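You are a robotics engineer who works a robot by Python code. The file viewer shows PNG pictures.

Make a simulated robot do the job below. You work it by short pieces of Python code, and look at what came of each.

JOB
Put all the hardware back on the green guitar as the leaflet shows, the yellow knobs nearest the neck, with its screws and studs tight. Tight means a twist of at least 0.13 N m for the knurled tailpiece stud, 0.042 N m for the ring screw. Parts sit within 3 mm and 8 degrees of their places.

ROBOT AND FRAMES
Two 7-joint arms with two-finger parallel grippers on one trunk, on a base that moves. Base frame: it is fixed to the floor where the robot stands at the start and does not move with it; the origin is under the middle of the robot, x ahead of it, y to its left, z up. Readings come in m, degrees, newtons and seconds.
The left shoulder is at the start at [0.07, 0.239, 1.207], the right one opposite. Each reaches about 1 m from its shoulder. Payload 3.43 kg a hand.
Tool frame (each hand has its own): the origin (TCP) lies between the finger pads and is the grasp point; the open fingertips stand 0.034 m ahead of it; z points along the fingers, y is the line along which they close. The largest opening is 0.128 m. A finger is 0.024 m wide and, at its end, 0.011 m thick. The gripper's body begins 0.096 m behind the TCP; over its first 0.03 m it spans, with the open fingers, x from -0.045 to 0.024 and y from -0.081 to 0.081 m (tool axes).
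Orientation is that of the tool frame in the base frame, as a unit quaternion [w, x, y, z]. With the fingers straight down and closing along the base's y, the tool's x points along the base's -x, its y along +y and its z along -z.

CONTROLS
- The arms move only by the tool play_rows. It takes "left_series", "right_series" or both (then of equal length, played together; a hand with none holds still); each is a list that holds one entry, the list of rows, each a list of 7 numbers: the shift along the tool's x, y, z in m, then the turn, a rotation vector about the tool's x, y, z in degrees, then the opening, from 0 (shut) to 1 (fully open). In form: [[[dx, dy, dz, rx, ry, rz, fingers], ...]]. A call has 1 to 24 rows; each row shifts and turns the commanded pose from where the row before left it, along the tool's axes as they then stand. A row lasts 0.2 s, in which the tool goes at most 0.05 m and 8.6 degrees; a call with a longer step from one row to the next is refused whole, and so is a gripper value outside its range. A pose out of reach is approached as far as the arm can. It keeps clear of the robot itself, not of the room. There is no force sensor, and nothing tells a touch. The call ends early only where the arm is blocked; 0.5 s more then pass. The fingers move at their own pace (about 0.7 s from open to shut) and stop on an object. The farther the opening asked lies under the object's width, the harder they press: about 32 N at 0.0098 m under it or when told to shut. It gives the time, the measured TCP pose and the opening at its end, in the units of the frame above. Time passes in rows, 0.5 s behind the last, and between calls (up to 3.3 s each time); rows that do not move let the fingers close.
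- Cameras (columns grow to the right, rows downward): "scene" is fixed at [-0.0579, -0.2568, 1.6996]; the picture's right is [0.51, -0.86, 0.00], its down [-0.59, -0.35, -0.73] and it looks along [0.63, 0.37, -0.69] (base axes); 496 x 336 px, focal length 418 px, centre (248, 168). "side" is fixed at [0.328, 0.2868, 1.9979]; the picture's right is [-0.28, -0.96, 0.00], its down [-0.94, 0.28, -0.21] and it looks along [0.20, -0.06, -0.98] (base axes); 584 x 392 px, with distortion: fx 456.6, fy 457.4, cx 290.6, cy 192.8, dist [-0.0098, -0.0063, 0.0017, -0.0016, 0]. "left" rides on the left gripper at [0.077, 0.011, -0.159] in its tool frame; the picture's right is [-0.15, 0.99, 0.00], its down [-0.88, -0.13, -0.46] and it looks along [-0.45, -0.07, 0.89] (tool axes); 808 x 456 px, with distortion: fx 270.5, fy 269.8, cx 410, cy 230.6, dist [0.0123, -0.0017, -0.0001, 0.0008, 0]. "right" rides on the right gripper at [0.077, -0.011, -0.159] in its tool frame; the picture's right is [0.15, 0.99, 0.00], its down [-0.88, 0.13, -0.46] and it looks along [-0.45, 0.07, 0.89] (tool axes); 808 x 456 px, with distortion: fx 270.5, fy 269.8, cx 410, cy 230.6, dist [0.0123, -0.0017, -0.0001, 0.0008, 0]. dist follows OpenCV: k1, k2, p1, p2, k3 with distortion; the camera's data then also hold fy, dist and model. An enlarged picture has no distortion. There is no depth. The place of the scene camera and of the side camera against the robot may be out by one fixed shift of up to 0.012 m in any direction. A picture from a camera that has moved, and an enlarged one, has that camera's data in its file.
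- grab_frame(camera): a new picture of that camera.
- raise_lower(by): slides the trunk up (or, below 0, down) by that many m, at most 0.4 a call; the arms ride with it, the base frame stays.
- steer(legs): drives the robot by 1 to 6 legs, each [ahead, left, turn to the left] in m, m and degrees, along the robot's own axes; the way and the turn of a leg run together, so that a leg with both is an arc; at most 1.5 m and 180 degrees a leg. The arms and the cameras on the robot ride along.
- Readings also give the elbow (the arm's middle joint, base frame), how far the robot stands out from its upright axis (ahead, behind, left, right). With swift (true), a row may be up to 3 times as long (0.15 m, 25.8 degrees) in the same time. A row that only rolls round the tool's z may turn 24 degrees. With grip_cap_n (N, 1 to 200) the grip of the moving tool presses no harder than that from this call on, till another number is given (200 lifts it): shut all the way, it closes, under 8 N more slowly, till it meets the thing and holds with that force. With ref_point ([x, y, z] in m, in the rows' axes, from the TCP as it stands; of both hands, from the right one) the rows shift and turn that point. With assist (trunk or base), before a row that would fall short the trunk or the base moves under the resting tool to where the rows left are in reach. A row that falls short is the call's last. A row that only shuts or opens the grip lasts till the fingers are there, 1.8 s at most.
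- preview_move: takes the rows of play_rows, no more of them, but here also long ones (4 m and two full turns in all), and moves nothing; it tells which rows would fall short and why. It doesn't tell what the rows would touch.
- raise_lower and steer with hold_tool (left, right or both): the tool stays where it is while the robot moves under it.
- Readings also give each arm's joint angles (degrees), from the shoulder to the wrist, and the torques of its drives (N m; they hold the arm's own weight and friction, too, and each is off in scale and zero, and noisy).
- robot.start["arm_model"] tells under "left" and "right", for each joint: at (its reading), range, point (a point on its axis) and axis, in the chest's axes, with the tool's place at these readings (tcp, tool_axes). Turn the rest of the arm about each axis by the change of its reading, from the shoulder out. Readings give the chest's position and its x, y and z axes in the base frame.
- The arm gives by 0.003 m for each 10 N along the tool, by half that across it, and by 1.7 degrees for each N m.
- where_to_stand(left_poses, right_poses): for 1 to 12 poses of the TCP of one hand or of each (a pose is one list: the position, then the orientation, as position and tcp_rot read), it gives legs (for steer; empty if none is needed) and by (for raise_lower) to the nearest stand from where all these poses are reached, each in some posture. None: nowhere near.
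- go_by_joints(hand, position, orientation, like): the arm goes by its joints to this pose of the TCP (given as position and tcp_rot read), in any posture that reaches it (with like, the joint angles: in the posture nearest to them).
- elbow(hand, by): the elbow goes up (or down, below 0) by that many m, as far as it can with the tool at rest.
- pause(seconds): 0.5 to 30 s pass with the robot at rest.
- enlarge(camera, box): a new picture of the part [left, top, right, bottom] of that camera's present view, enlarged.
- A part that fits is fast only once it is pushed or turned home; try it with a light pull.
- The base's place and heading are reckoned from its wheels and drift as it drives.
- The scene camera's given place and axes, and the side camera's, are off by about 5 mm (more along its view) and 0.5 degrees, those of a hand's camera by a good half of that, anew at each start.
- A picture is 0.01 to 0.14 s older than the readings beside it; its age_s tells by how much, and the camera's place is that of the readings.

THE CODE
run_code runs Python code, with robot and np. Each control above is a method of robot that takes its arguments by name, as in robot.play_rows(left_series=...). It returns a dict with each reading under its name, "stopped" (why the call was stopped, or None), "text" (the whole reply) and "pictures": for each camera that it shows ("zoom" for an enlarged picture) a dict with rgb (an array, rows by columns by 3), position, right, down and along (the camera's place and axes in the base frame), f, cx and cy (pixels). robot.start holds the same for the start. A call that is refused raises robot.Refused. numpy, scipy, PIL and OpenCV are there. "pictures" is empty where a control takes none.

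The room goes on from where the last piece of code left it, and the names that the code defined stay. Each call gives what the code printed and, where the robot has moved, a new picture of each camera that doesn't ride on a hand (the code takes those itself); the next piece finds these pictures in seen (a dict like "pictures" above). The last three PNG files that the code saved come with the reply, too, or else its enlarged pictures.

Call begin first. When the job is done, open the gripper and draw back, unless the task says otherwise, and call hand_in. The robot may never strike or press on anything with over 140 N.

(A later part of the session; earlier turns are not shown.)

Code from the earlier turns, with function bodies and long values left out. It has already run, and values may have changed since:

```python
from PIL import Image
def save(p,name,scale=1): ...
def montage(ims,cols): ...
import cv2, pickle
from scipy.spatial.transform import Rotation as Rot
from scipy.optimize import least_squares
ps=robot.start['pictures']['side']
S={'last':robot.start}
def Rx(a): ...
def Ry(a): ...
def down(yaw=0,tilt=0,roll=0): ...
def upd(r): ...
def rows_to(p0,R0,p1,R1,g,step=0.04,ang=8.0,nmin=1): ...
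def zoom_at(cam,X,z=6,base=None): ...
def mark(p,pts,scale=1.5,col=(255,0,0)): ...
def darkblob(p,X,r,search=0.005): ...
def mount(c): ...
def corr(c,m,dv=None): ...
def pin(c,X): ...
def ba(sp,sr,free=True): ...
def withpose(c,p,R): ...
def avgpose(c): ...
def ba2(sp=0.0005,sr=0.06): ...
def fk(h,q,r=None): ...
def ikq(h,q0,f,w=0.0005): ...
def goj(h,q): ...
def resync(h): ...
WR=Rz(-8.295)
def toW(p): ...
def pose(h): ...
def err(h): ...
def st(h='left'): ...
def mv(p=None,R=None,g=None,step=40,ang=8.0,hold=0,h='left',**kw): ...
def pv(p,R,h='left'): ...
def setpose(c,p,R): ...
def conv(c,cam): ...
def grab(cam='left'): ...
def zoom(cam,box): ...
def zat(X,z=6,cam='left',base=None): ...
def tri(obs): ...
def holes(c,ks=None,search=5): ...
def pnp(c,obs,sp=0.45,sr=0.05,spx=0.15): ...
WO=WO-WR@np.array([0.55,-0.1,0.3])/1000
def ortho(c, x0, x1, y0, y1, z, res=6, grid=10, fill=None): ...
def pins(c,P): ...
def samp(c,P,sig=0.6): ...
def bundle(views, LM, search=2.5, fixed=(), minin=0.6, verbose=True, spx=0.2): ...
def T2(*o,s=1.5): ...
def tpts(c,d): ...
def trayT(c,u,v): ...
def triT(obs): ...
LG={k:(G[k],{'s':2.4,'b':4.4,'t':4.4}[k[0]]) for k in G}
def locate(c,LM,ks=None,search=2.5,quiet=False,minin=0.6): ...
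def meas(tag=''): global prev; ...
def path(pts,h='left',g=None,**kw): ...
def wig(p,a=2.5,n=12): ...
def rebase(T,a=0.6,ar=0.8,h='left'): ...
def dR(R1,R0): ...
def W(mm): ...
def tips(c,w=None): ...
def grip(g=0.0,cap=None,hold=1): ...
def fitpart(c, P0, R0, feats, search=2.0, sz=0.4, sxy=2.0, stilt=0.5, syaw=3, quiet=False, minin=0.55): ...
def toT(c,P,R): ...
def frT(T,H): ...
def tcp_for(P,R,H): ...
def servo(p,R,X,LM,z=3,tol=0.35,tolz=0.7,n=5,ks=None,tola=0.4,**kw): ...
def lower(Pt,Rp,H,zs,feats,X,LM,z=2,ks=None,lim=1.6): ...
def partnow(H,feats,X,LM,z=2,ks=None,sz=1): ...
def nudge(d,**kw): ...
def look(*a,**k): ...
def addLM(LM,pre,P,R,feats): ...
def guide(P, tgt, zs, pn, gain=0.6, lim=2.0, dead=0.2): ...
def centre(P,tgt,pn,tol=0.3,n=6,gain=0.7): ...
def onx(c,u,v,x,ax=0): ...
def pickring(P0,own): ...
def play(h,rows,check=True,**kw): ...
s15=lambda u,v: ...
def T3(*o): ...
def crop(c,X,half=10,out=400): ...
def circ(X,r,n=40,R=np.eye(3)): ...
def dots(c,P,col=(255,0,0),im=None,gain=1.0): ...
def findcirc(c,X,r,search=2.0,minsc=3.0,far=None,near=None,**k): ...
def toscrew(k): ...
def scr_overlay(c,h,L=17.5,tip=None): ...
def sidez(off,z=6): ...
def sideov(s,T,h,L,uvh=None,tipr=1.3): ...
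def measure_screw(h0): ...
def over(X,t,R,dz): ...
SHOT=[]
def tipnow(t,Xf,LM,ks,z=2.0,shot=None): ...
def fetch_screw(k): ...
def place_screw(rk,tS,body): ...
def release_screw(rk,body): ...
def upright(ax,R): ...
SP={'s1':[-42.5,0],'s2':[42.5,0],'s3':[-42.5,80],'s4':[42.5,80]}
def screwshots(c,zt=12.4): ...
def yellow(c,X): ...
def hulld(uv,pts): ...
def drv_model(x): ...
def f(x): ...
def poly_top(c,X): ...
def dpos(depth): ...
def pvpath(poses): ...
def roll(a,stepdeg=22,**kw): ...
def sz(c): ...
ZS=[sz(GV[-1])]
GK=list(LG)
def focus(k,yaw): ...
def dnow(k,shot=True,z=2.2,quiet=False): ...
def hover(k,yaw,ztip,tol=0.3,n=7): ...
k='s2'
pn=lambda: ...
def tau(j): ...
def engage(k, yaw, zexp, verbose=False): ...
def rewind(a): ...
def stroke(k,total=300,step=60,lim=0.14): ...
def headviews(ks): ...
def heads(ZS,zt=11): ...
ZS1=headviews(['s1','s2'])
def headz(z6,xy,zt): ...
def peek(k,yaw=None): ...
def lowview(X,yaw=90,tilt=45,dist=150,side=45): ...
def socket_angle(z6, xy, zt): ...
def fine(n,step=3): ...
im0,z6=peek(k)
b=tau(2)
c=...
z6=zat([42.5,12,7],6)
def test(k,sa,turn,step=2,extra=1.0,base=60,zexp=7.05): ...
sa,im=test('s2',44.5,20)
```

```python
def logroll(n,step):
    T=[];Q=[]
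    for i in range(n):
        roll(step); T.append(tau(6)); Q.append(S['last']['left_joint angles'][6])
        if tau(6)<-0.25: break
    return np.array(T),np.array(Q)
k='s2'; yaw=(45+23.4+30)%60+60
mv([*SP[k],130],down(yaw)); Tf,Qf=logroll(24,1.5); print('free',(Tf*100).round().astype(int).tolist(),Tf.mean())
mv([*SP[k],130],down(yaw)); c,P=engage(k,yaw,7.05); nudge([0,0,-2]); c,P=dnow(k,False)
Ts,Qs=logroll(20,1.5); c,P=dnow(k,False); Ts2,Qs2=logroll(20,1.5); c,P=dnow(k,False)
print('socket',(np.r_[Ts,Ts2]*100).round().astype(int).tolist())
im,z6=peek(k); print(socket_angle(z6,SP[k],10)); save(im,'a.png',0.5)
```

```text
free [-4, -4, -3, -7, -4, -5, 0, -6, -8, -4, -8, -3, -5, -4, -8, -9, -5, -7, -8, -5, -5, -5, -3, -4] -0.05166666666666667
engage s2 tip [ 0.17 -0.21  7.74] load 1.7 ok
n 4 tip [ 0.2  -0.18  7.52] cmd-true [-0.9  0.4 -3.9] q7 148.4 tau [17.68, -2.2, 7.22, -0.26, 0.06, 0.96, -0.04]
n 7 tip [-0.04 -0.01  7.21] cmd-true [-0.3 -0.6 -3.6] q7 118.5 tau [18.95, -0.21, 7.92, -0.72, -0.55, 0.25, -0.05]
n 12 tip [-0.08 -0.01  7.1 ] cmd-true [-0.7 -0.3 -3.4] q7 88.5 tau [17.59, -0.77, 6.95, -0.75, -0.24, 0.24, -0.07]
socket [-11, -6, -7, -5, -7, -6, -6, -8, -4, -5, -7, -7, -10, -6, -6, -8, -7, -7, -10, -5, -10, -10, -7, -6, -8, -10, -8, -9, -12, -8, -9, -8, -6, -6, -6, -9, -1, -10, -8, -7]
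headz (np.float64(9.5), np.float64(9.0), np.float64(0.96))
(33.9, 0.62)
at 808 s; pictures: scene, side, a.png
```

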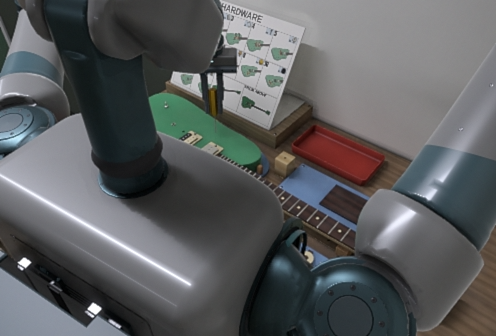

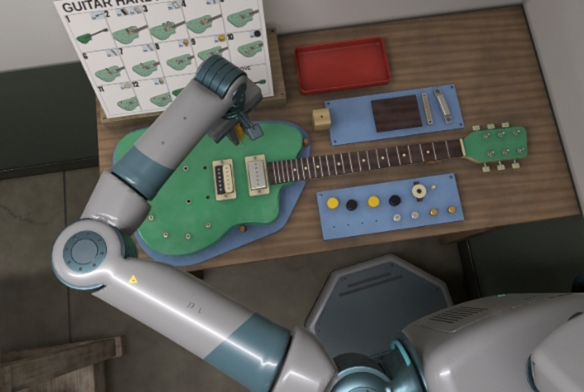

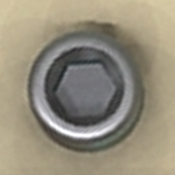

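```python
sa=33.9; yaw=(sa+23.4+30)%60+60
mv([*SP[k],130],down(yaw)); c,P=engage(k,yaw,7.05)
for i in range(2): nudge([0,0,-2.5]); c,P=dnow(k,False)
Ts,Qs=logroll(15,2); c,P=dnow(k,False); print((Ts*100).round().astype(int).tolist(),Ts.mean())
if Ts.min()>-0.2:
    Ts,Qs=logroll(15,2); c,P=dnow(k,False); print((Ts*100).round().astype(int).tolist(),Ts.mean())
nudge([0,0,5],step=3)
im,z6=peek(k); print(socket_angle(z6,SP[k],10)); save(im,'a.png',0.5)
```

```text
engage s2 tip [ 0.04 -0.25  7.43] load 1.3 ok
n 6 tip [ 0.01 -0.22  7.32] cmd-true [ 0.  -0.1 -4.7] q7 137.1 tau [17.56, -1.24, 6.78, -0.5, 0.06, 0.32, -0.02]
n 6 tip [ 0.04 -0.26  7.51] cmd-true [-0.1 -0.1 -7.4] q7 136.9 tau [14.62, -1.3, 4.75, -0.77, -0.22, 0.58, -0.07]
n 11 tip [-0.07  0.    7.01] cmd-true [ 0.9 -0.3 -6.9] q7 107.8 tau [14.13, -0.01, 4.59, 0.05, -0.03, 0.28, -0.1]
[-2, -8, -13, -10, -11, -11, -4, -11, -11, -6, -9, -9, -12, -10, -10] -0.09133333333333334
n 11 tip [-0.17 -0.15  7.42] cmd-true [ 0.3  0.1 -7.3] q7 77.9 tau [15.18, -1.2, 5.37, 0.12, 0.07, 0.45, -0.1]
[-11, -12, -12, -14, -11, -15, -13, -10, -11, -8, -11, -13, -12, -13, -10] -0.11733333333333335
headz (np.float64(9.59), np.float64(9.0), np.float64(0.85))
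(57.0, 0.61)
at 838 s; pictures: scene, side, a.png
```

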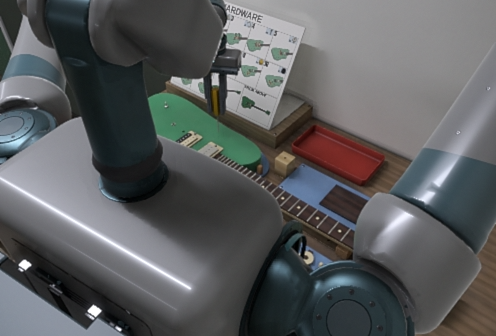

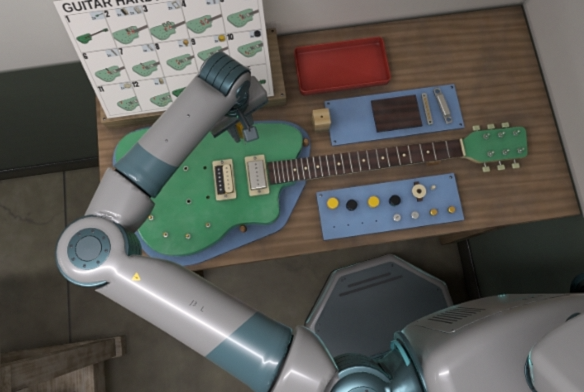

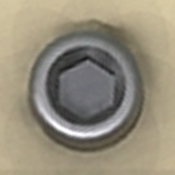

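```python
def final(k,sa,push=6.0,n=10,step=4,stop=0.135):
    yaw=(sa+23.4+30)%60+60
    mv([*SP[k],130],down(yaw)); c,P=engage(k,yaw,7.05)
    nudge([0,0,-push],step=2); c,P=dnow(k,False); T=[]
    for i in range(n):
        roll(step); T.append(tau(6))
        if len(T)>=4 and np.mean(T[-4:])<-stop: break
    c,P=dnow(k,False); print(len(T)*step,'deg',(np.array(T)*100).round().astype(int).tolist(),'last6',np.mean(T[-6:]).round(3))
    nudge([0,0,push],step=3)
    im,z6=peek(k); a=socket_angle(z6,SP[k],10); print('socket',sa,'->',a,'moved',round((sa-a[0]+5)%60-5,1)); return a[0],im
sa,im=final('s2',57.0,6.0,10,3); save(im,'a.png',0.5)
```

```text
engage s2 tip [-0.08 -0.05  7.35] load 1.3 ok
n 5 tip [-0.03 -0.14  7.41] cmd-true [ 0.7 -0.3 -6.7] q7 160.3 tau [14.59, -0.54, 4.58, -0.98, -0.34, -0.06, -0.06]
n 6 tip [-0.06 -0.25  7.23] cmd-true [ 0.2  0.2 -6.5] q7 130.7 tau [13.98, -0.17, 3.81, -0.67, -0.28, 0.0, -0.15]
30 deg [-10, -11, -12, -11, -13, -15, -8, -13, -9, -15] last6 -0.122
headz (np.float64(9.17), np.float64(9.0), np.float64(0.94))
socket 57.0 -> (52.9, 0.66) moved 4.1
at 855 s; pictures: scene, side, a.png
```

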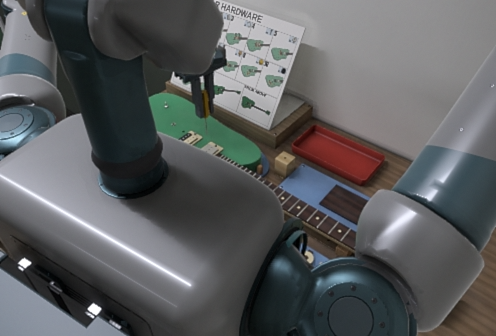

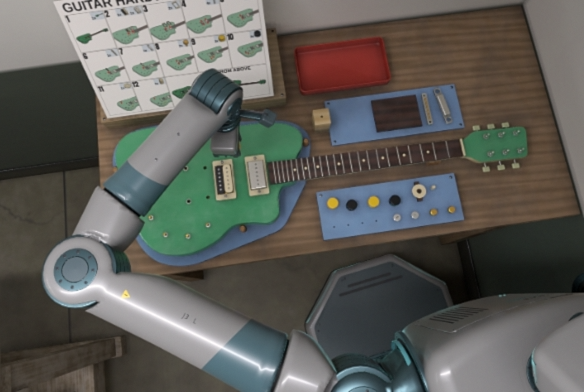

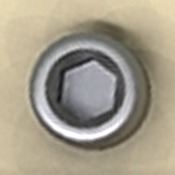

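```python
def startyaw(k):
    mv([*SP[k],135],down(90),hold=1); return 90+163-S['last']['left_joint angles'][6]
def rundown(k,n=4,zs=9.95):
    y0=startyaw(k); mv([*SP[k],135],down(y0))
    for i in range(n):
        c,P=engage(k,y0,zs); nudge([0,0,-1.3])
        T=[]
        for j in range(3): roll(108); T.append(tau(6))
        c,P=dnow(k,True,quiet=True); print('  stroke',i,'tip',(P-[*SP[k],0]).round(2),'t3',tau(2),T); zs=P[2]
        nudge([0,0,7.0],step=3); roll(-324)
    return y0,zs
def tighten(k,y0,zs,push=7.0,maxdeg=320):
    c,P=engage(k,y0,zs); b=tau(2); nudge([0,0,-push],step=2); c,P=dnow(k,False); T=[]; extra=0
    while len(T)*8<maxdeg:
        roll(8); T.append(tau(6))
        if extra or (len(T)>=3 and np.mean(T[-3:])<-0.115): extra+=1
        if extra>5: break
    c,P=dnow(k,True); print(len(T)*8,'deg',(np.array(T)*100).round().astype(int).tolist(),'last6',np.mean(T[-6:]).round(3))
    nudge([0,0,push],step=3); im,z6=peek(k); a=socket_angle(z6,SP[k],10); print(a); return a[0],im
SHOT.clear(); y0,zs=rundown('s1'); save(montage(SHOT,4),'a.png')
```

```text
engage s1 tip [-0.34 -0.09 10.22] load 1.1 ok
  stroke 0 tip [-0.36 -0.19  9.64] t3 7.73 [-0.01, -0.03, 0.0]
engage s1 tip [-0.25 -0.23  9.66] load 1.7 ok
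  stroke 1 tip [-0.34 -0.22  8.93] t3 6.65 [-0.06, -0.07, -0.05]
engage s1 tip [-0.24 -0.08  9.9 ] load 1.4 ok
  stroke 2 tip [-0.35 -0.22  9.68] t3 7.42 [-0.07, -0.07, 0.02]
engage s1 tip [-0.3  -0.23  8.29] load 1.7 ok
  stroke 3 tip [-0.31 -0.22  7.68] t3 7.62 [-0.05, -0.04, -0.08]
at 920 s; pictures: scene, side, a.png
```

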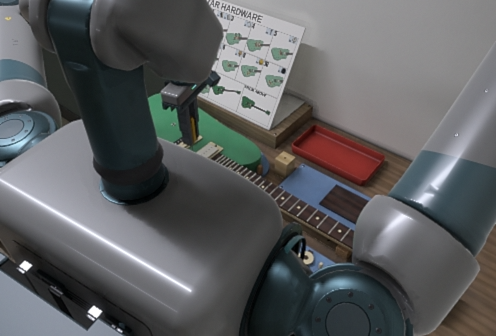

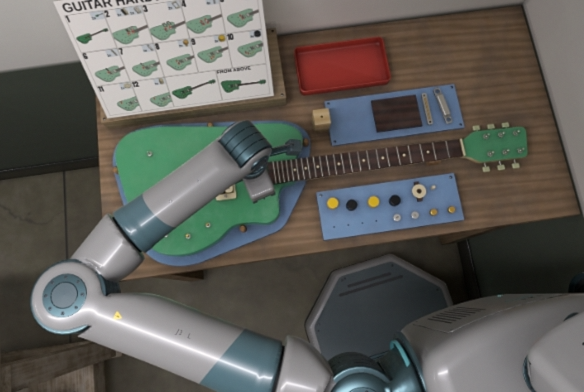

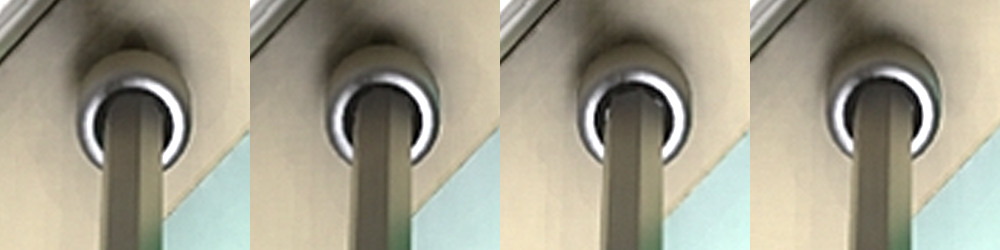

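```python
SHOT.clear(); sa1,im=tighten('s1',y0,7.68); save(montage([im,SHOT[-1]],2),'a.png',0.7)
```

```text
engage s1 tip [-0.25 -0.13  7.52] load 1.7 ok
n 6 tip [-0.24 -0.17  7.61] cmd-true [ 0.5  0.7 -8.8] q7 162.3 tau [10.98, -0.76, 3.53, -0.59, -0.58, 0.33, -0.08]
n 11 tip [-0.16 -0.25  7.51] cmd-true [ 0.5  0.7 -8.7] q7 -109.2 tau [11.46, -1.79, 3.58, -1.37, -0.69, -0.02, -0.13]
272 deg [-6, -4, -2, -6, -4, -2, -5, -7, -3, -5, -2, -4, -2, -2, -9, -5, -7, -4, -4, -7, -10, -9, -11, -3, -7, -7, -10, -13, -13, -8, -13, -13, -13, -13] last6 -0.122
headz (np.float64(13.09), np.float64(9.0), np.float64(0.5))
(45.1, 0.11)
at 954 s; pictures: scene, side, a.png
```

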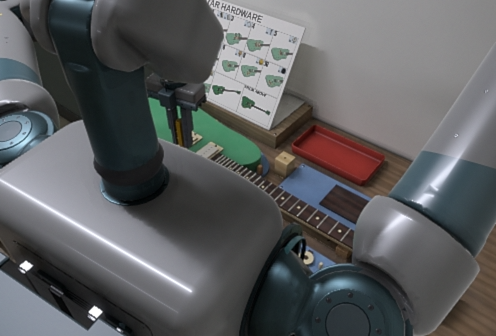

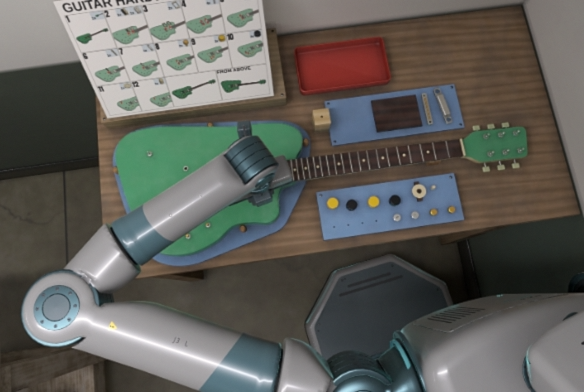

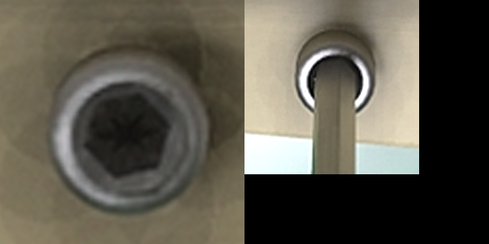

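```python
SHOT.clear(); y0,zs=rundown('s4'); sa4,im=tighten('s4',y0,7.7); save(montage(SHOT+[im[50:300,50:300]],6),'a.png',0.8)
```

```text
SHORT (array([-56.5316, -43.9611,   0.2   ]), array([ 0.2027, -0.4874, 47.9839])) t: 956.5
left_position: [0.6061, 0.3275, 1.0509]
left_tcp_rot: [-0.004, 0.905, -0.425, 0.002]
left_gripper_width: 0.0228
left_joint angles: [90.0, 59.9, -88.8, 118.0, 89.9, -91.2, -172.2]
left_joint torques: [19.7, 0.94, 9.62, -0.56, 0.14, 0.16, -0.08]
left_elbow: [0.395, 0.5938, 1.2822]
left hand o
Traceback (most recent call last):
  File "code106", line 5, in rundown
    y0=startyaw(k); mv([*SP[k],135],down(y0))
  File "code106", line 3, in startyaw
    mv([*SP[k],135],down(90),hold=1); return 90+163-S['last']['left_joint angles'][6]
    ~~^^^^^^^^^^^^^^^^^^^^^^^^^^^^^^
  File "code19", line 32, in mv
    return play(h,rows,**kw)
  File "code57", line 8, in play
    print('SHORT',e,r['text'][:300]); resync(h); raise RuntimeError('short')
                                                 ^^^^^^^^^^^^^^^^^^^^^^^^^^^
RuntimeError: short
at 957 s; pictures: scene, side
```

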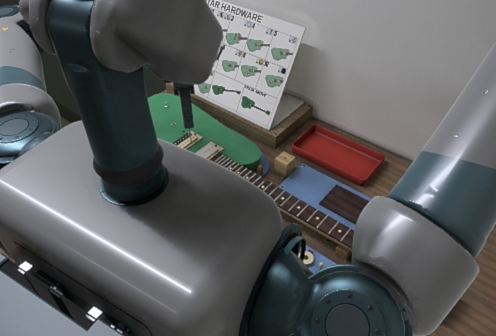

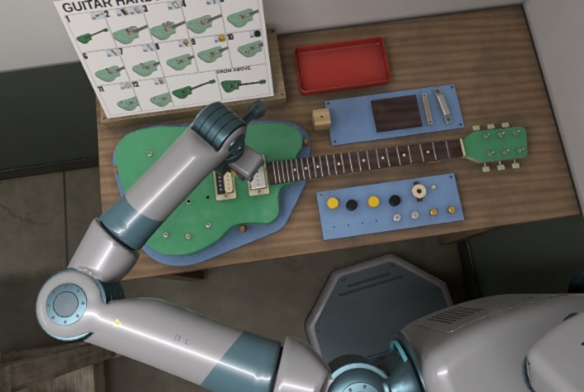

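```python
def q7(): return S['last']['left_joint angles'][6]
def unwind(target=50):
    a=q7()-target
    if abs(a)>20: roll(a)
def startyaw(k):
    unwind(110); mv([*SP[k],135],down(90),hold=1); return 90+163-q7()
SHOT.clear(); y0,zs=rundown('s4'); sa4,im=tighten('s4',y0,7.7); save(montage(SHOT+[im[50:300,50:300]],6),'a.png',0.8)
```

```text
engage s4 tip [ 0.04 -0.04 11.71] load 1.5 MISS
engage s4 tip [ 0.04 -0.02 10.95] load 1.2 ok
  stroke 0 tip [-0.08 -0.18  9.31] t3 10.26 [-0.06, -0.07, -0.03]
engage s4 tip [ 0.05 -0.   10.35] load 2.3 ok
  stroke 1 tip [-0.12 -0.23  8.53] t3 8.69 [-0.07, -0.07, -0.07]
engage s4 tip [-0.02  0.01 10.69] load 2.1 MISS
engage s4 tip [ 0.   -0.02 10.79] load 2.6 MISS
engage s4 tip [ 0.07 -0.07 10.86] load 2.1 MISS
engage s4 tip [ 0.03 -0.04 10.82] load 1.2 MISS
Traceback (most recent call last):
  File "code109", line 8, in <module>
    SHOT.clear(); y0,zs=rundown('s4'); sa4,im=tighten('s4',y0,7.7); save(montage(SHOT+[im[50:300,50:300]],6),'a.png',0.8)
                        ~~~~~~~^^^^^^
  File "code106", line 7, in rundown
    c,P=engage(k,y0,zs); nudge([0,0,-1.3])
        ~~~~~~^^^^^^^^^
  File "code94", line 19, in engage
    raise RuntimeError('no engage')
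RuntimeError: no engage
at 1017 s; pictures: scene, side, 2035_zoom.png, 2037_zoom.png, 2039_zoom.png
```

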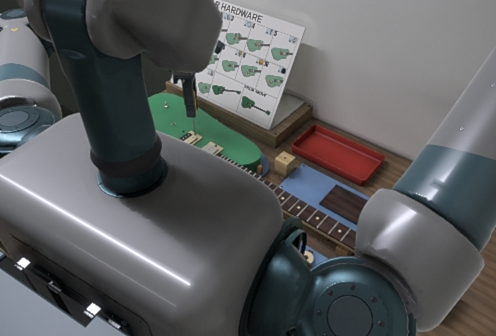

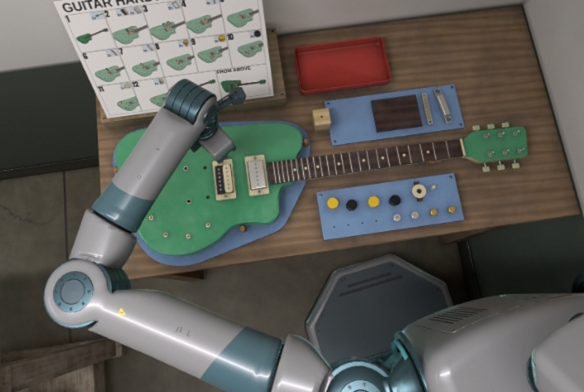

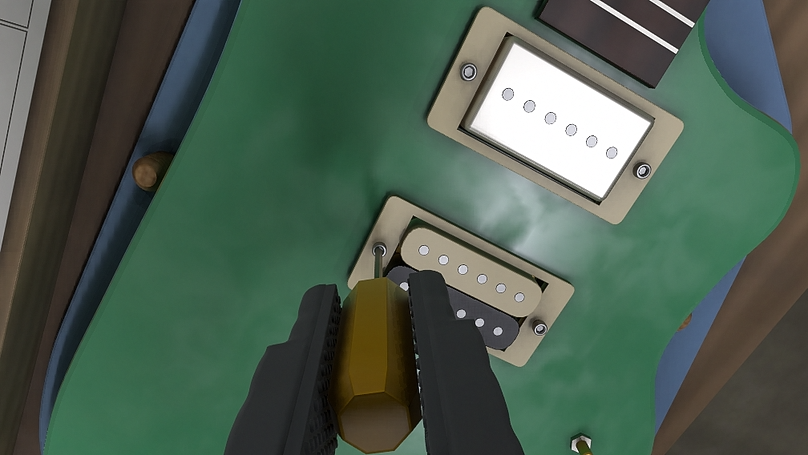

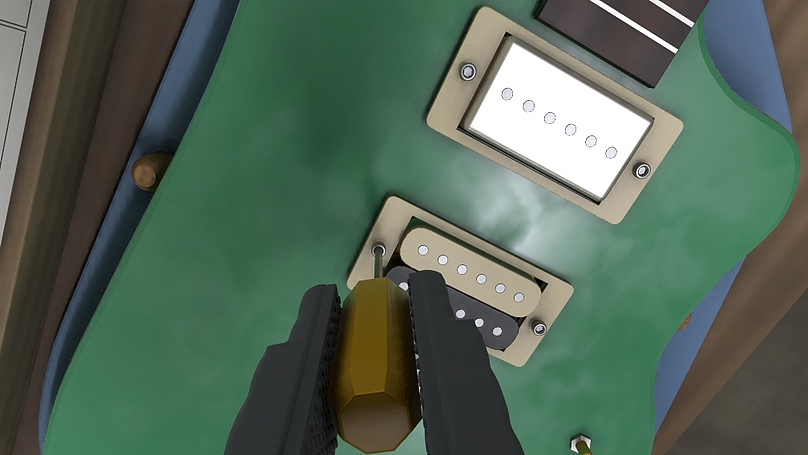

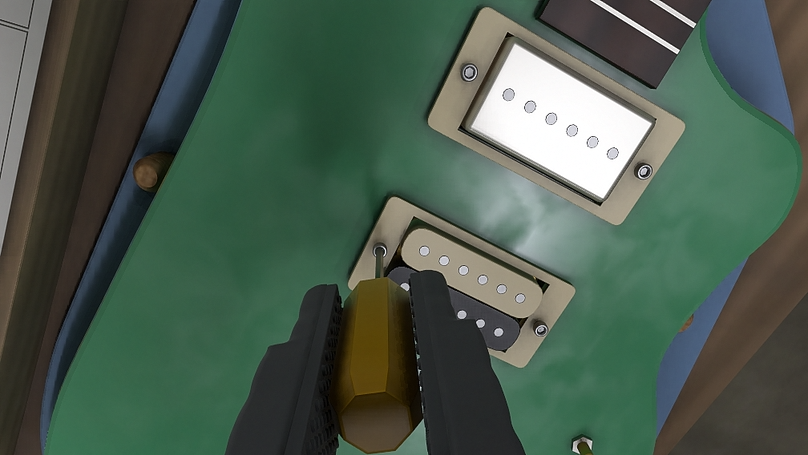

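```python
import io,contextlib
def engage(k,yaw,zexp,verbose=False):
    for attempt in range(4):
        with contextlib.redirect_stdout(io.StringIO()):
            c,P=hover(k,yaw,zexp+4.0,tol=0.35); b=tau(2)
            for i in range(7):
                e=np.array(SP[k])-P[:2]; e[np.abs(e)<0.25]=0
                nudge([*(0.4*e),-1.1 if P[2]>zexp+1.2 and b-tau(2)<0.6 else -0.7]); c,P=dnow(k,False)
                if b-tau(2)>1.1: break
        off=np.linalg.norm(P[:2]-SP[k]); ok=(P[2]<zexp+1.25 and off<0.7) or (P[2]<zexp+2.5 and off<0.45)
        print('engage',k,'tip',(P-[*SP[k],0]).round(2),'load',round(b-tau(2),1),'ok' if ok else 'MISS')
        if ok: return c,P
        nudge([0,0,5],step=3)
    raise RuntimeError('no engage')
def rundown(k,n=4,zs=9.95):
    y0=startyaw(k); mv([*SP[k],135],down(y0))
    for i in range(n):
        c,P=engage(k,y0,zs); nudge([0,0,-1.0-max(0,P[2]-zs)*0.7])
        T=[]
        for j in range(3): roll(108); T.append(tau(6))
        c,P=dnow(k,True,quiet=True); print('  stroke',i,'tip',(P-[*SP[k],0]).round(2),'t3',tau(2),T); zs=zs-0.6
        nudge([0,0,8.0],step=3); roll(-324)
    return y0,zs
def tighten(k,y0,zs,push=7.0,maxdeg=320):
    c,P=engage(k,y0,zs); b=tau(2); nudge([0,0,-push],step=2); c,P1=dnow(k,False); T=[]; extra=0
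    while len(T)*8<maxdeg:
        roll(8); T.append(tau(6))
        if len(T)==9:
            c,P=dnow(k,False)
            if P1[2]-P[2]>0.8: nudge([0,0,-(P1[2]-P[2])])
        if extra or (len(T)>=3 and np.mean(T[-3:])<-0.115): extra+=1
        if extra>5: break
    c,P=dnow(k,True); print(len(T)*8,'deg',(np.array(T)*100).round().astype(int).tolist(),'last6',np.mean(T[-6:]).round(3))
    nudge([0,0,push],step=3); im,z6=peek(k); a=socket_angle(z6,SP[k],10); print(a); return a[0],im
nudge([0,0,15],step=5)
SHOT.clear(); y0,zs=rundown('s4',2,8.7); sa4,im=tighten('s4',y0,7.5); save(montage(SHOT+[im[50:300,50:300]],6),'a.png',0.8)
```

```text
engage s4 tip [ 0.01 -0.03 10.7 ] load 1.2 ok
  stroke 0 tip [-0.11 -0.21  9.1 ] t3 7.44 [-0.06, -0.05, -0.08]
engage s4 tip [-0.02  0.04  8.95] load 2.0 ok
  stroke 1 tip [-0.06 -0.22  7.32] t3 8.0 [-0.01, -0.04, -0.07]
engage s4 tip [ 0.01 -0.04  8.33] load 2.0 ok
n 6 tip [ 0.04 -0.04  8.33] cmd-true [ 0.6 -0.1 -9.2] q7 161.2 tau [11.23, 3.93, 3.01, -0.19, -0.11, 0.55, -0.05]
n 12 tip [-0.05 -0.15  7.42] cmd-true [ 1.   0.1 -8.3] q7 89.5 tau [11.51, 4.35, 3.35, 0.16, 0.58, 0.12, -0.08]
n 8 tip [-0.07 -0.24  6.89] cmd-true [ 1.1  0.9 -8.7] q7 -125.1 tau [11.81, 1.4, 2.81, 0.5, 0.24, 0.62, -0.14]
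288 deg [-7, -7, -7, -3, -6, -4, -4, -4, -8, -6, -1, -6, -4, 3, -5, -5, -4, -4, -8, -6, -4, -9, -7, -4, -5, -10, -8, -8, -9, -11, -15, -13, -12, -12, -12, -14] last6 -0.13
headz (np.float64(11.44), np.float64(9.0), np.float64(0.65))
Traceback (most recent call last):
  File "code110", line 37, in <module>
    SHOT.clear(); y0,zs=rundown('s4',2,8.7); sa4,im=tighten('s4',y0,7.5); save(montage(SHOT+[im[50:300,50:300]],6),'a.png',0.8)
                                                    ~~~~~~~^^^^^^^^^^^^^
  File "code110", line 35, in tighten
    nudge([0,0,push],step=3); im,z6=peek(k); a=socket_angle(z6,SP[k],10); print(a); return a[0],im
                                               ~~~~~~~~~~~~^^^^^^^^^^^^^
  File "code100", line 6, in socket_angle
    m_=np.hypot(xx,yy)<1.85*30; ang=np.arctan2(-gx,-gy); w=(gx**2+gy**2)*m_
                                                           ~~~~~~~~~~~~~^~~
ValueError: operands could not be broadcast together with shapes (156,155) (156,156)
at 1086 s; pictures: scene, side, 2155_zoom.png, 2160_zoom.png, 2161_zoom.png
```

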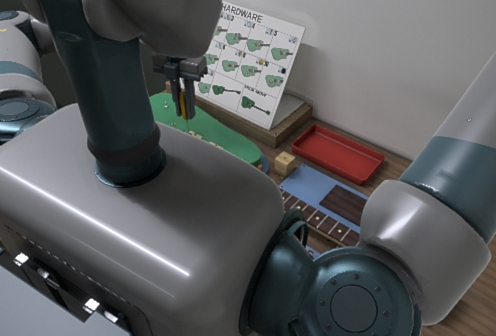

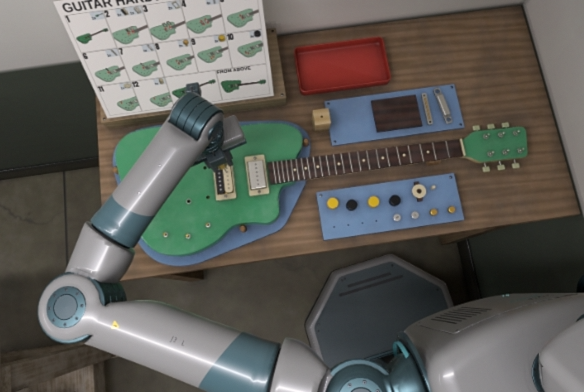

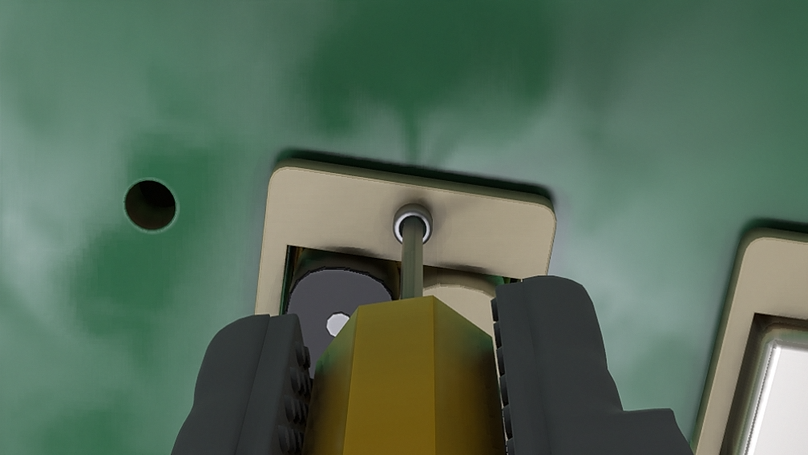

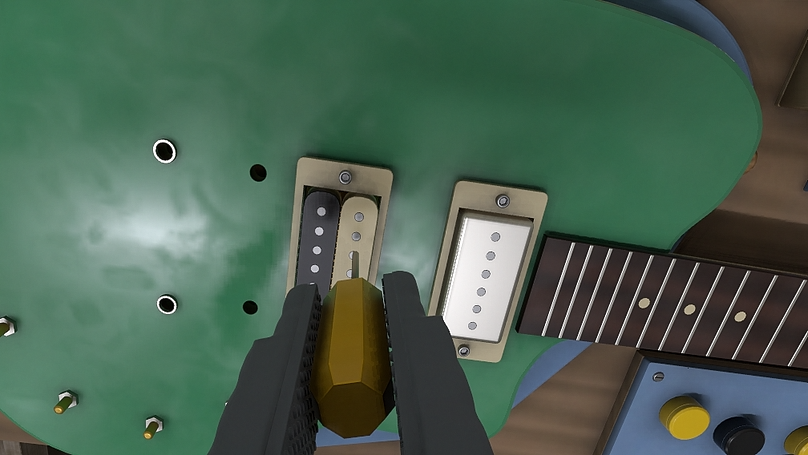

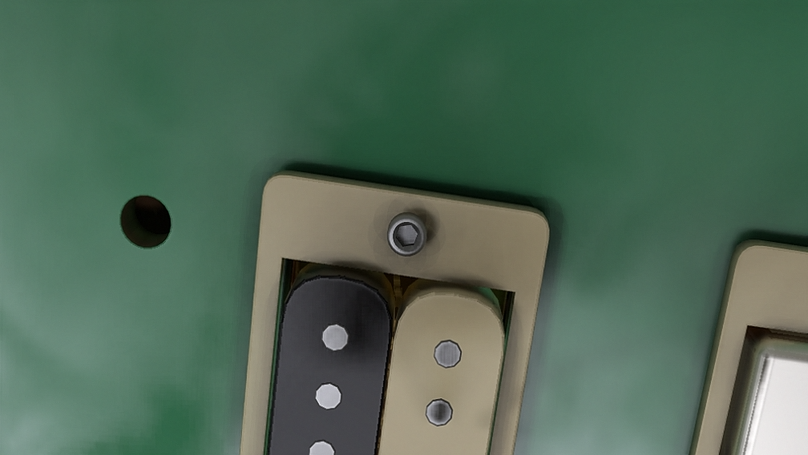

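```python
def socket_angle(z6,xy,zt):
    im=ortho(z6,xy[0]-2.6,xy[0]+2.61,xy[1]-2.6,xy[1]+2.61,zt-1.2,30,0).astype(np.float32).mean(-1)[:156,:156]
    im=cv2.GaussianBlur(im,(0,0),1.5); gy,gx=np.gradient(im); n=im.shape[0]; yy,xx=np.mgrid[:n,:n]-(n-1)/2
    m_=np.hypot(xx,yy)<1.85*30; ang=np.arctan2(-gx,-gy); w=(gx**2+gy**2)*m_
    s=(w*np.exp(6j*ang)).sum(); return round(float((np.degrees(np.angle(s))/6+30)%60),1),round(float(abs(s)/w.sum()),2)
print(S['last']['chest position'])
SHOT.clear(); y0,zs=rundown('s3'); sa3,im=tighten('s3',y0,7.6); save(montage(SHOT+[im[50:300,50:300]],6),'a.png',0.8)
```

```text
[0.0865, 0.0013, 1.3062]
engage s3 tip [-0.32 -0.05 10.56] load 1.6 ok
  stroke 0 tip [-0.18 -0.08  9.32] t3 7.36 [-0.08, -0.03, -0.07]
engage s3 tip [-0.41 -0.09 11.33] load 1.5 ok
  stroke 1 tip [-0.18 -0.08  9.72] t3 8.29 [-0.06, -0.05, -0.05]
engage s3 tip [-0.4  -0.07  9.37] load 1.6 ok
  stroke 2 tip [-0.18 -0.06  8.03] t3 7.84 [-0.06, -0.05, -0.03]
engage s3 tip [-0.32 -0.1   9.76] load 1.6 ok
  stroke 3 tip [-0.19 -0.1   7.45] t3 7.53 [-0.06, -0.06, -0.06]
engage s3 tip [-0.4  -0.09  9.39] load 1.6 ok
n 11 tip [-0.36 -0.09  9.23] cmd-true [ 0.3  0.2 -8.6] q7 162.9 tau [9.13, 1.85, 3.44, -0.17, -0.57, 1.3, 0.01]
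n 5 tip [ 0.05 -0.06  7.04] cmd-true [-0.4  0.2 -6.4] q7 90.7 tau [11.08, 2.16, 4.95, -0.81, -0.7, 0.71, -0.07]
n 10 tip [-0.12 -0.03  6.91] cmd-true [ 0.4 -0.  -8.5] q7 -156.5 tau [9.39, 1.22, 3.58, -1.06, -0.96, 1.16, -0.12]
320 deg [-8, -10, -2, -3, -2, 4, -7, -6, -7, -2, -8, -6, -7, -6, -6, -7, -5, -3, -9, -9, -9, -1, -8, -8, -11, -11, -10, -10, -11, -10, -12, -10, -12, -12, -9, -10, -10, -10, -10, -12] last6 -0.102
headz (np.float64(16.14), np.float64(8.0), np.float64(0.83))
(18.2, 0.24)
at 1188 s; pictures: scene, side, a.png
```

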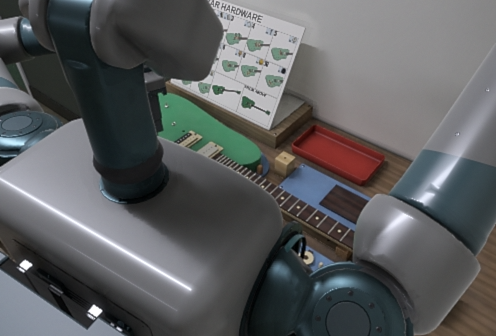

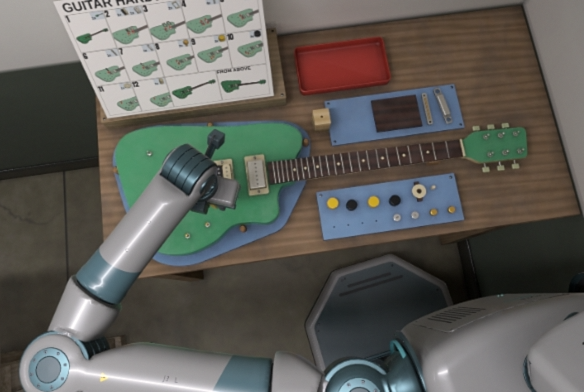

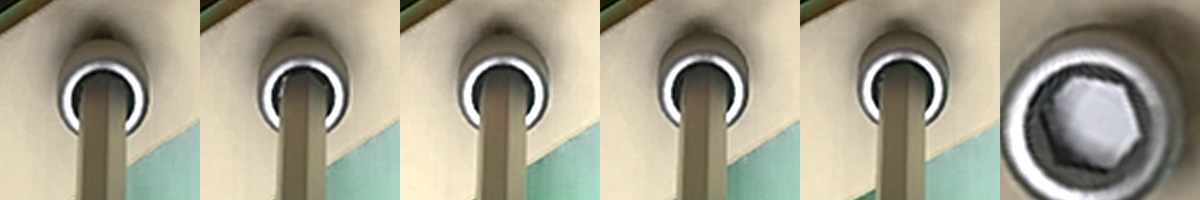

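```python
def snug(k,push=8.5,n=14):
    unwind(110); mv([*SP[k],135],down(80),hold=1); im0,z6=peek(k); a0=socket_angle(z6,SP[k],10)
    yaw=(a0[0]+23.4+30)%60+50
    mv([*SP[k],130],down(yaw)); c,P=engage(k,yaw,7.05); nudge([0,0,-push],step=2); c,P=dnow(k,False); T=[]
    for i in range(n):
        roll(4); T.append(tau(6))
        if len(T)>=6 and np.mean(T[-6:])<-0.135: break
    c,P=dnow(k,False); print(len(T)*4,'deg',(np.array(T)*100).round().astype(int).tolist(),'last8',np.mean(T[-8:]).round(3))
    nudge([0,0,push],step=3); nudge([0,0,10],step=4); mv([*SP[k],135],down(80),hold=1); im,z6=peek(k); a=socket_angle(z6,SP[k],10); print('socket',a0,'->',a); return [im0,im]
ims=snug('s3')+snug('s2',8.0); save(montage(ims,4),'a.png',0.6)
```

```text
headz (np.float64(9.95), np.float64(8.0), np.float64(0.96))
engage s3 tip [ 0.03 -0.65 11.63] load 1.1 MISS
engage s3 tip [ 3.33 -0.13  8.57] load 1.5 MISS
engage s3 tip [ 0.65  0.28 12.03] load 1.6 MISS
engage s3 tip [ 0.34 -0.03 12.19] load 1.4 MISS
Traceback (most recent call last):
  File "code112", line 11, in <module>
    ims=snug('s3')+snug('s2',8.0); save(montage(ims,4),'a.png',0.6)
        ~~~~^^^^^^
  File "code112", line 5, in snug
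    mv([*SP[k],130],down(yaw)); c,P=engage(k,yaw,7.05); nudge([0,0,-push],step=2); c,P=dnow(k,False); T=[]
                                    ~~~~~~^^^^^^^^^^^^
  File "code110", line 15, in engage
    raise RuntimeError('no engage')
RuntimeError: no engage
at 1220 s; pictures: scene, side, 2415_zoom.png, 2417_zoom.png, 2419_zoom.png
```

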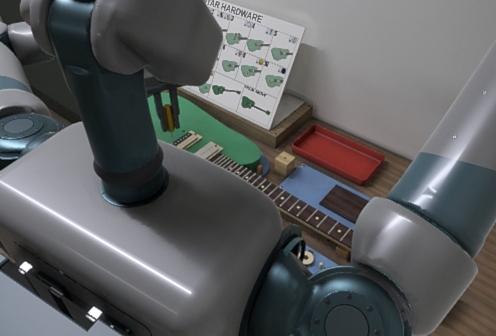

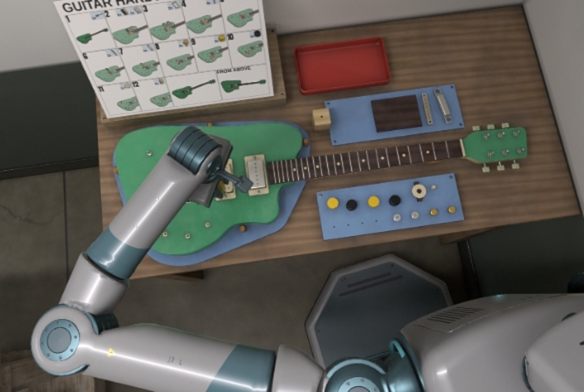

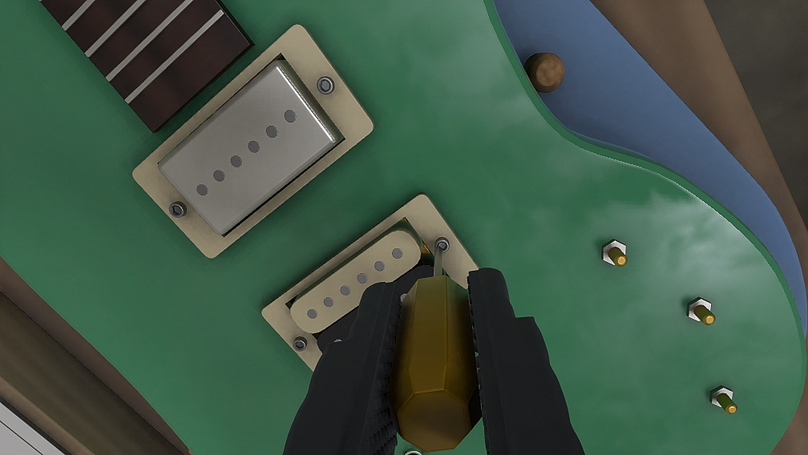

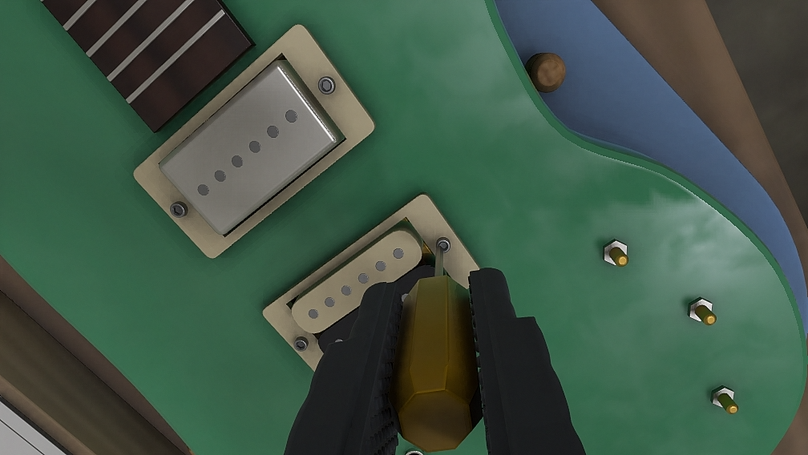

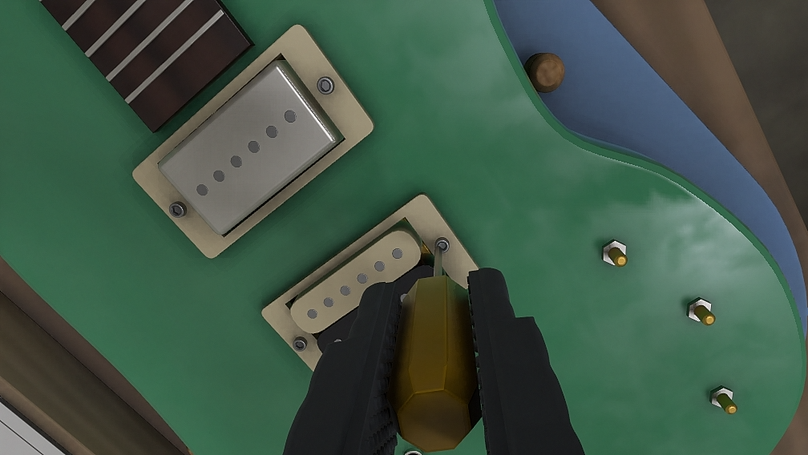

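```python
nudge([0,0,25],step=8)
def register(poses,LM,ks,X=(0,110,5),z=1.7,search=4,apply=True):
    global WO,WR
    V=[];ob=[]
    for p,yaw in poses:
        mv(p,down(yaw),hold=2); c=zat(X,z); V.append(c)
        for k in ks:
            v=LM[k]; d=findcirc(c,v[0],v[1],search,**(v[2] if len(v)>2 else {}))
            if d and d['inl']>0.65 and abs(d['r']/v[1]-1)<0.12: ob.append((len(V)-1,k,d['uv']))
    def f(x):
        Rg=Rot.from_rotvec(x[3:6],degrees=True).as_matrix(); dv=x[6:].reshape(-1,6)
        for c,d in zip(V,dv): setpose(c,c['T0'][0]+d[:3],Rot.from_rotvec(d[3:],degrees=True).as_matrix()@c['T0'][1])
        return np.concatenate([(pins(V[i],x[:3]+Rg@LM[k][0])-uv)/0.2 for i,k,uv in ob]+[(dv[:,:3]/0.45).ravel(),(dv[:,3:]/0.05).ravel(),x[3:5]/0.3])
    s=least_squares(f,np.zeros(6+6*len(V)),loss='cauchy',f_scale=3); r=f(s.x)[:2*len(ob)].reshape(-1,2)*0.2
    print('guitar shift',s.x[:6].round(2),'n',len(ob),'res',{k:round(float(np.mean([np.linalg.norm(r[j]) for j,o in enumerate(ob) if o[1]==k])),1) for k in sorted(set(o[1] for o in ob))})
    return s.x[:6],V
x,V=register([([0,90,150],60),([20,110,150],0),([0,80,150],-60),([0,90,150],-100)],LG,GK)
save(mark(V[1],{k:v[0] for k,v in LG.items()},1.5),'a.png')
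```

```text
guitar shift [ 0.27  0.74 -1.56  0.96  0.45 -0.07] n 40 res {'b1': 0.7, 'b2': 0.3, 'pm0': 0.9, 'pm2': 0.5, 'pm5': 0.5, 't1': 0.5, 't2': 0.3, 'z0': 0.4, 'z1': 0.4, 'z2': 0.2, 'z3': 1.2, 'z4': 0.2}
at 1229 s; pictures: scene, side, a.png
```

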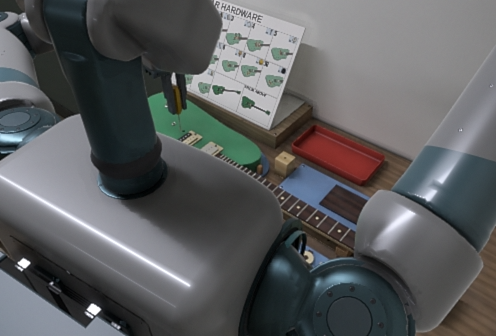

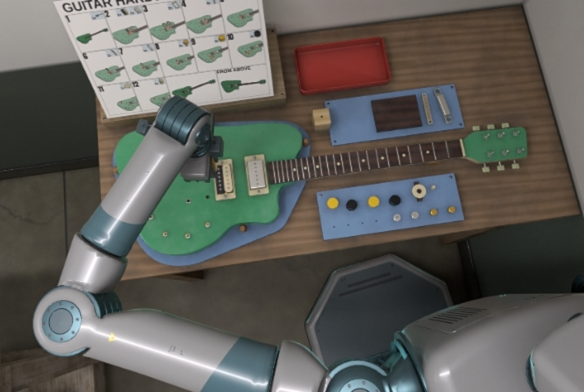

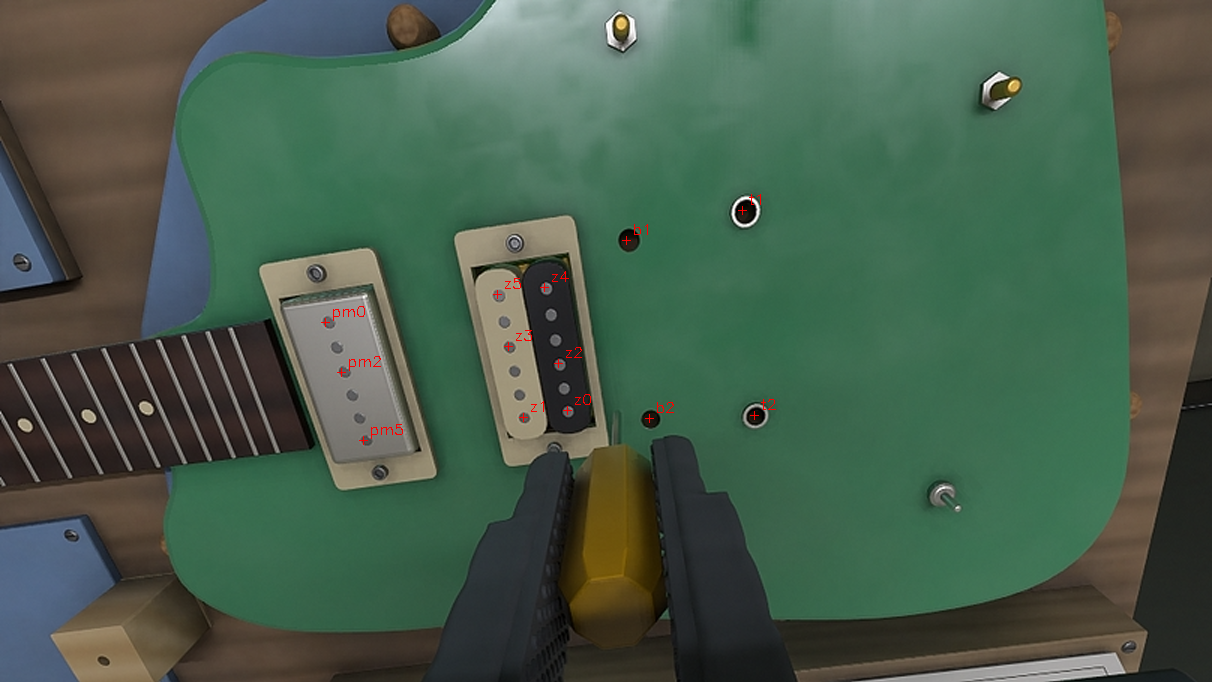

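```python
a=zoom('side',[385,120,505,200]); 
old=Image.fromarray(ps['rgb']).crop((385,120,505,200)).resize((584,391),Image.BICUBIC)
b=zoom('side',[90,100,330,270]); old2=Image.fromarray(ps['rgb']).crop((90,100,330,260)).resize((584,391),Image.BICUBIC)
save(montage([np.array(old),a,np.array(old2),b],2),'a.png',1.2)
save(grab('right'),'b.png')
```

```text
at 1229 s; pictures: a.png, b.png
```

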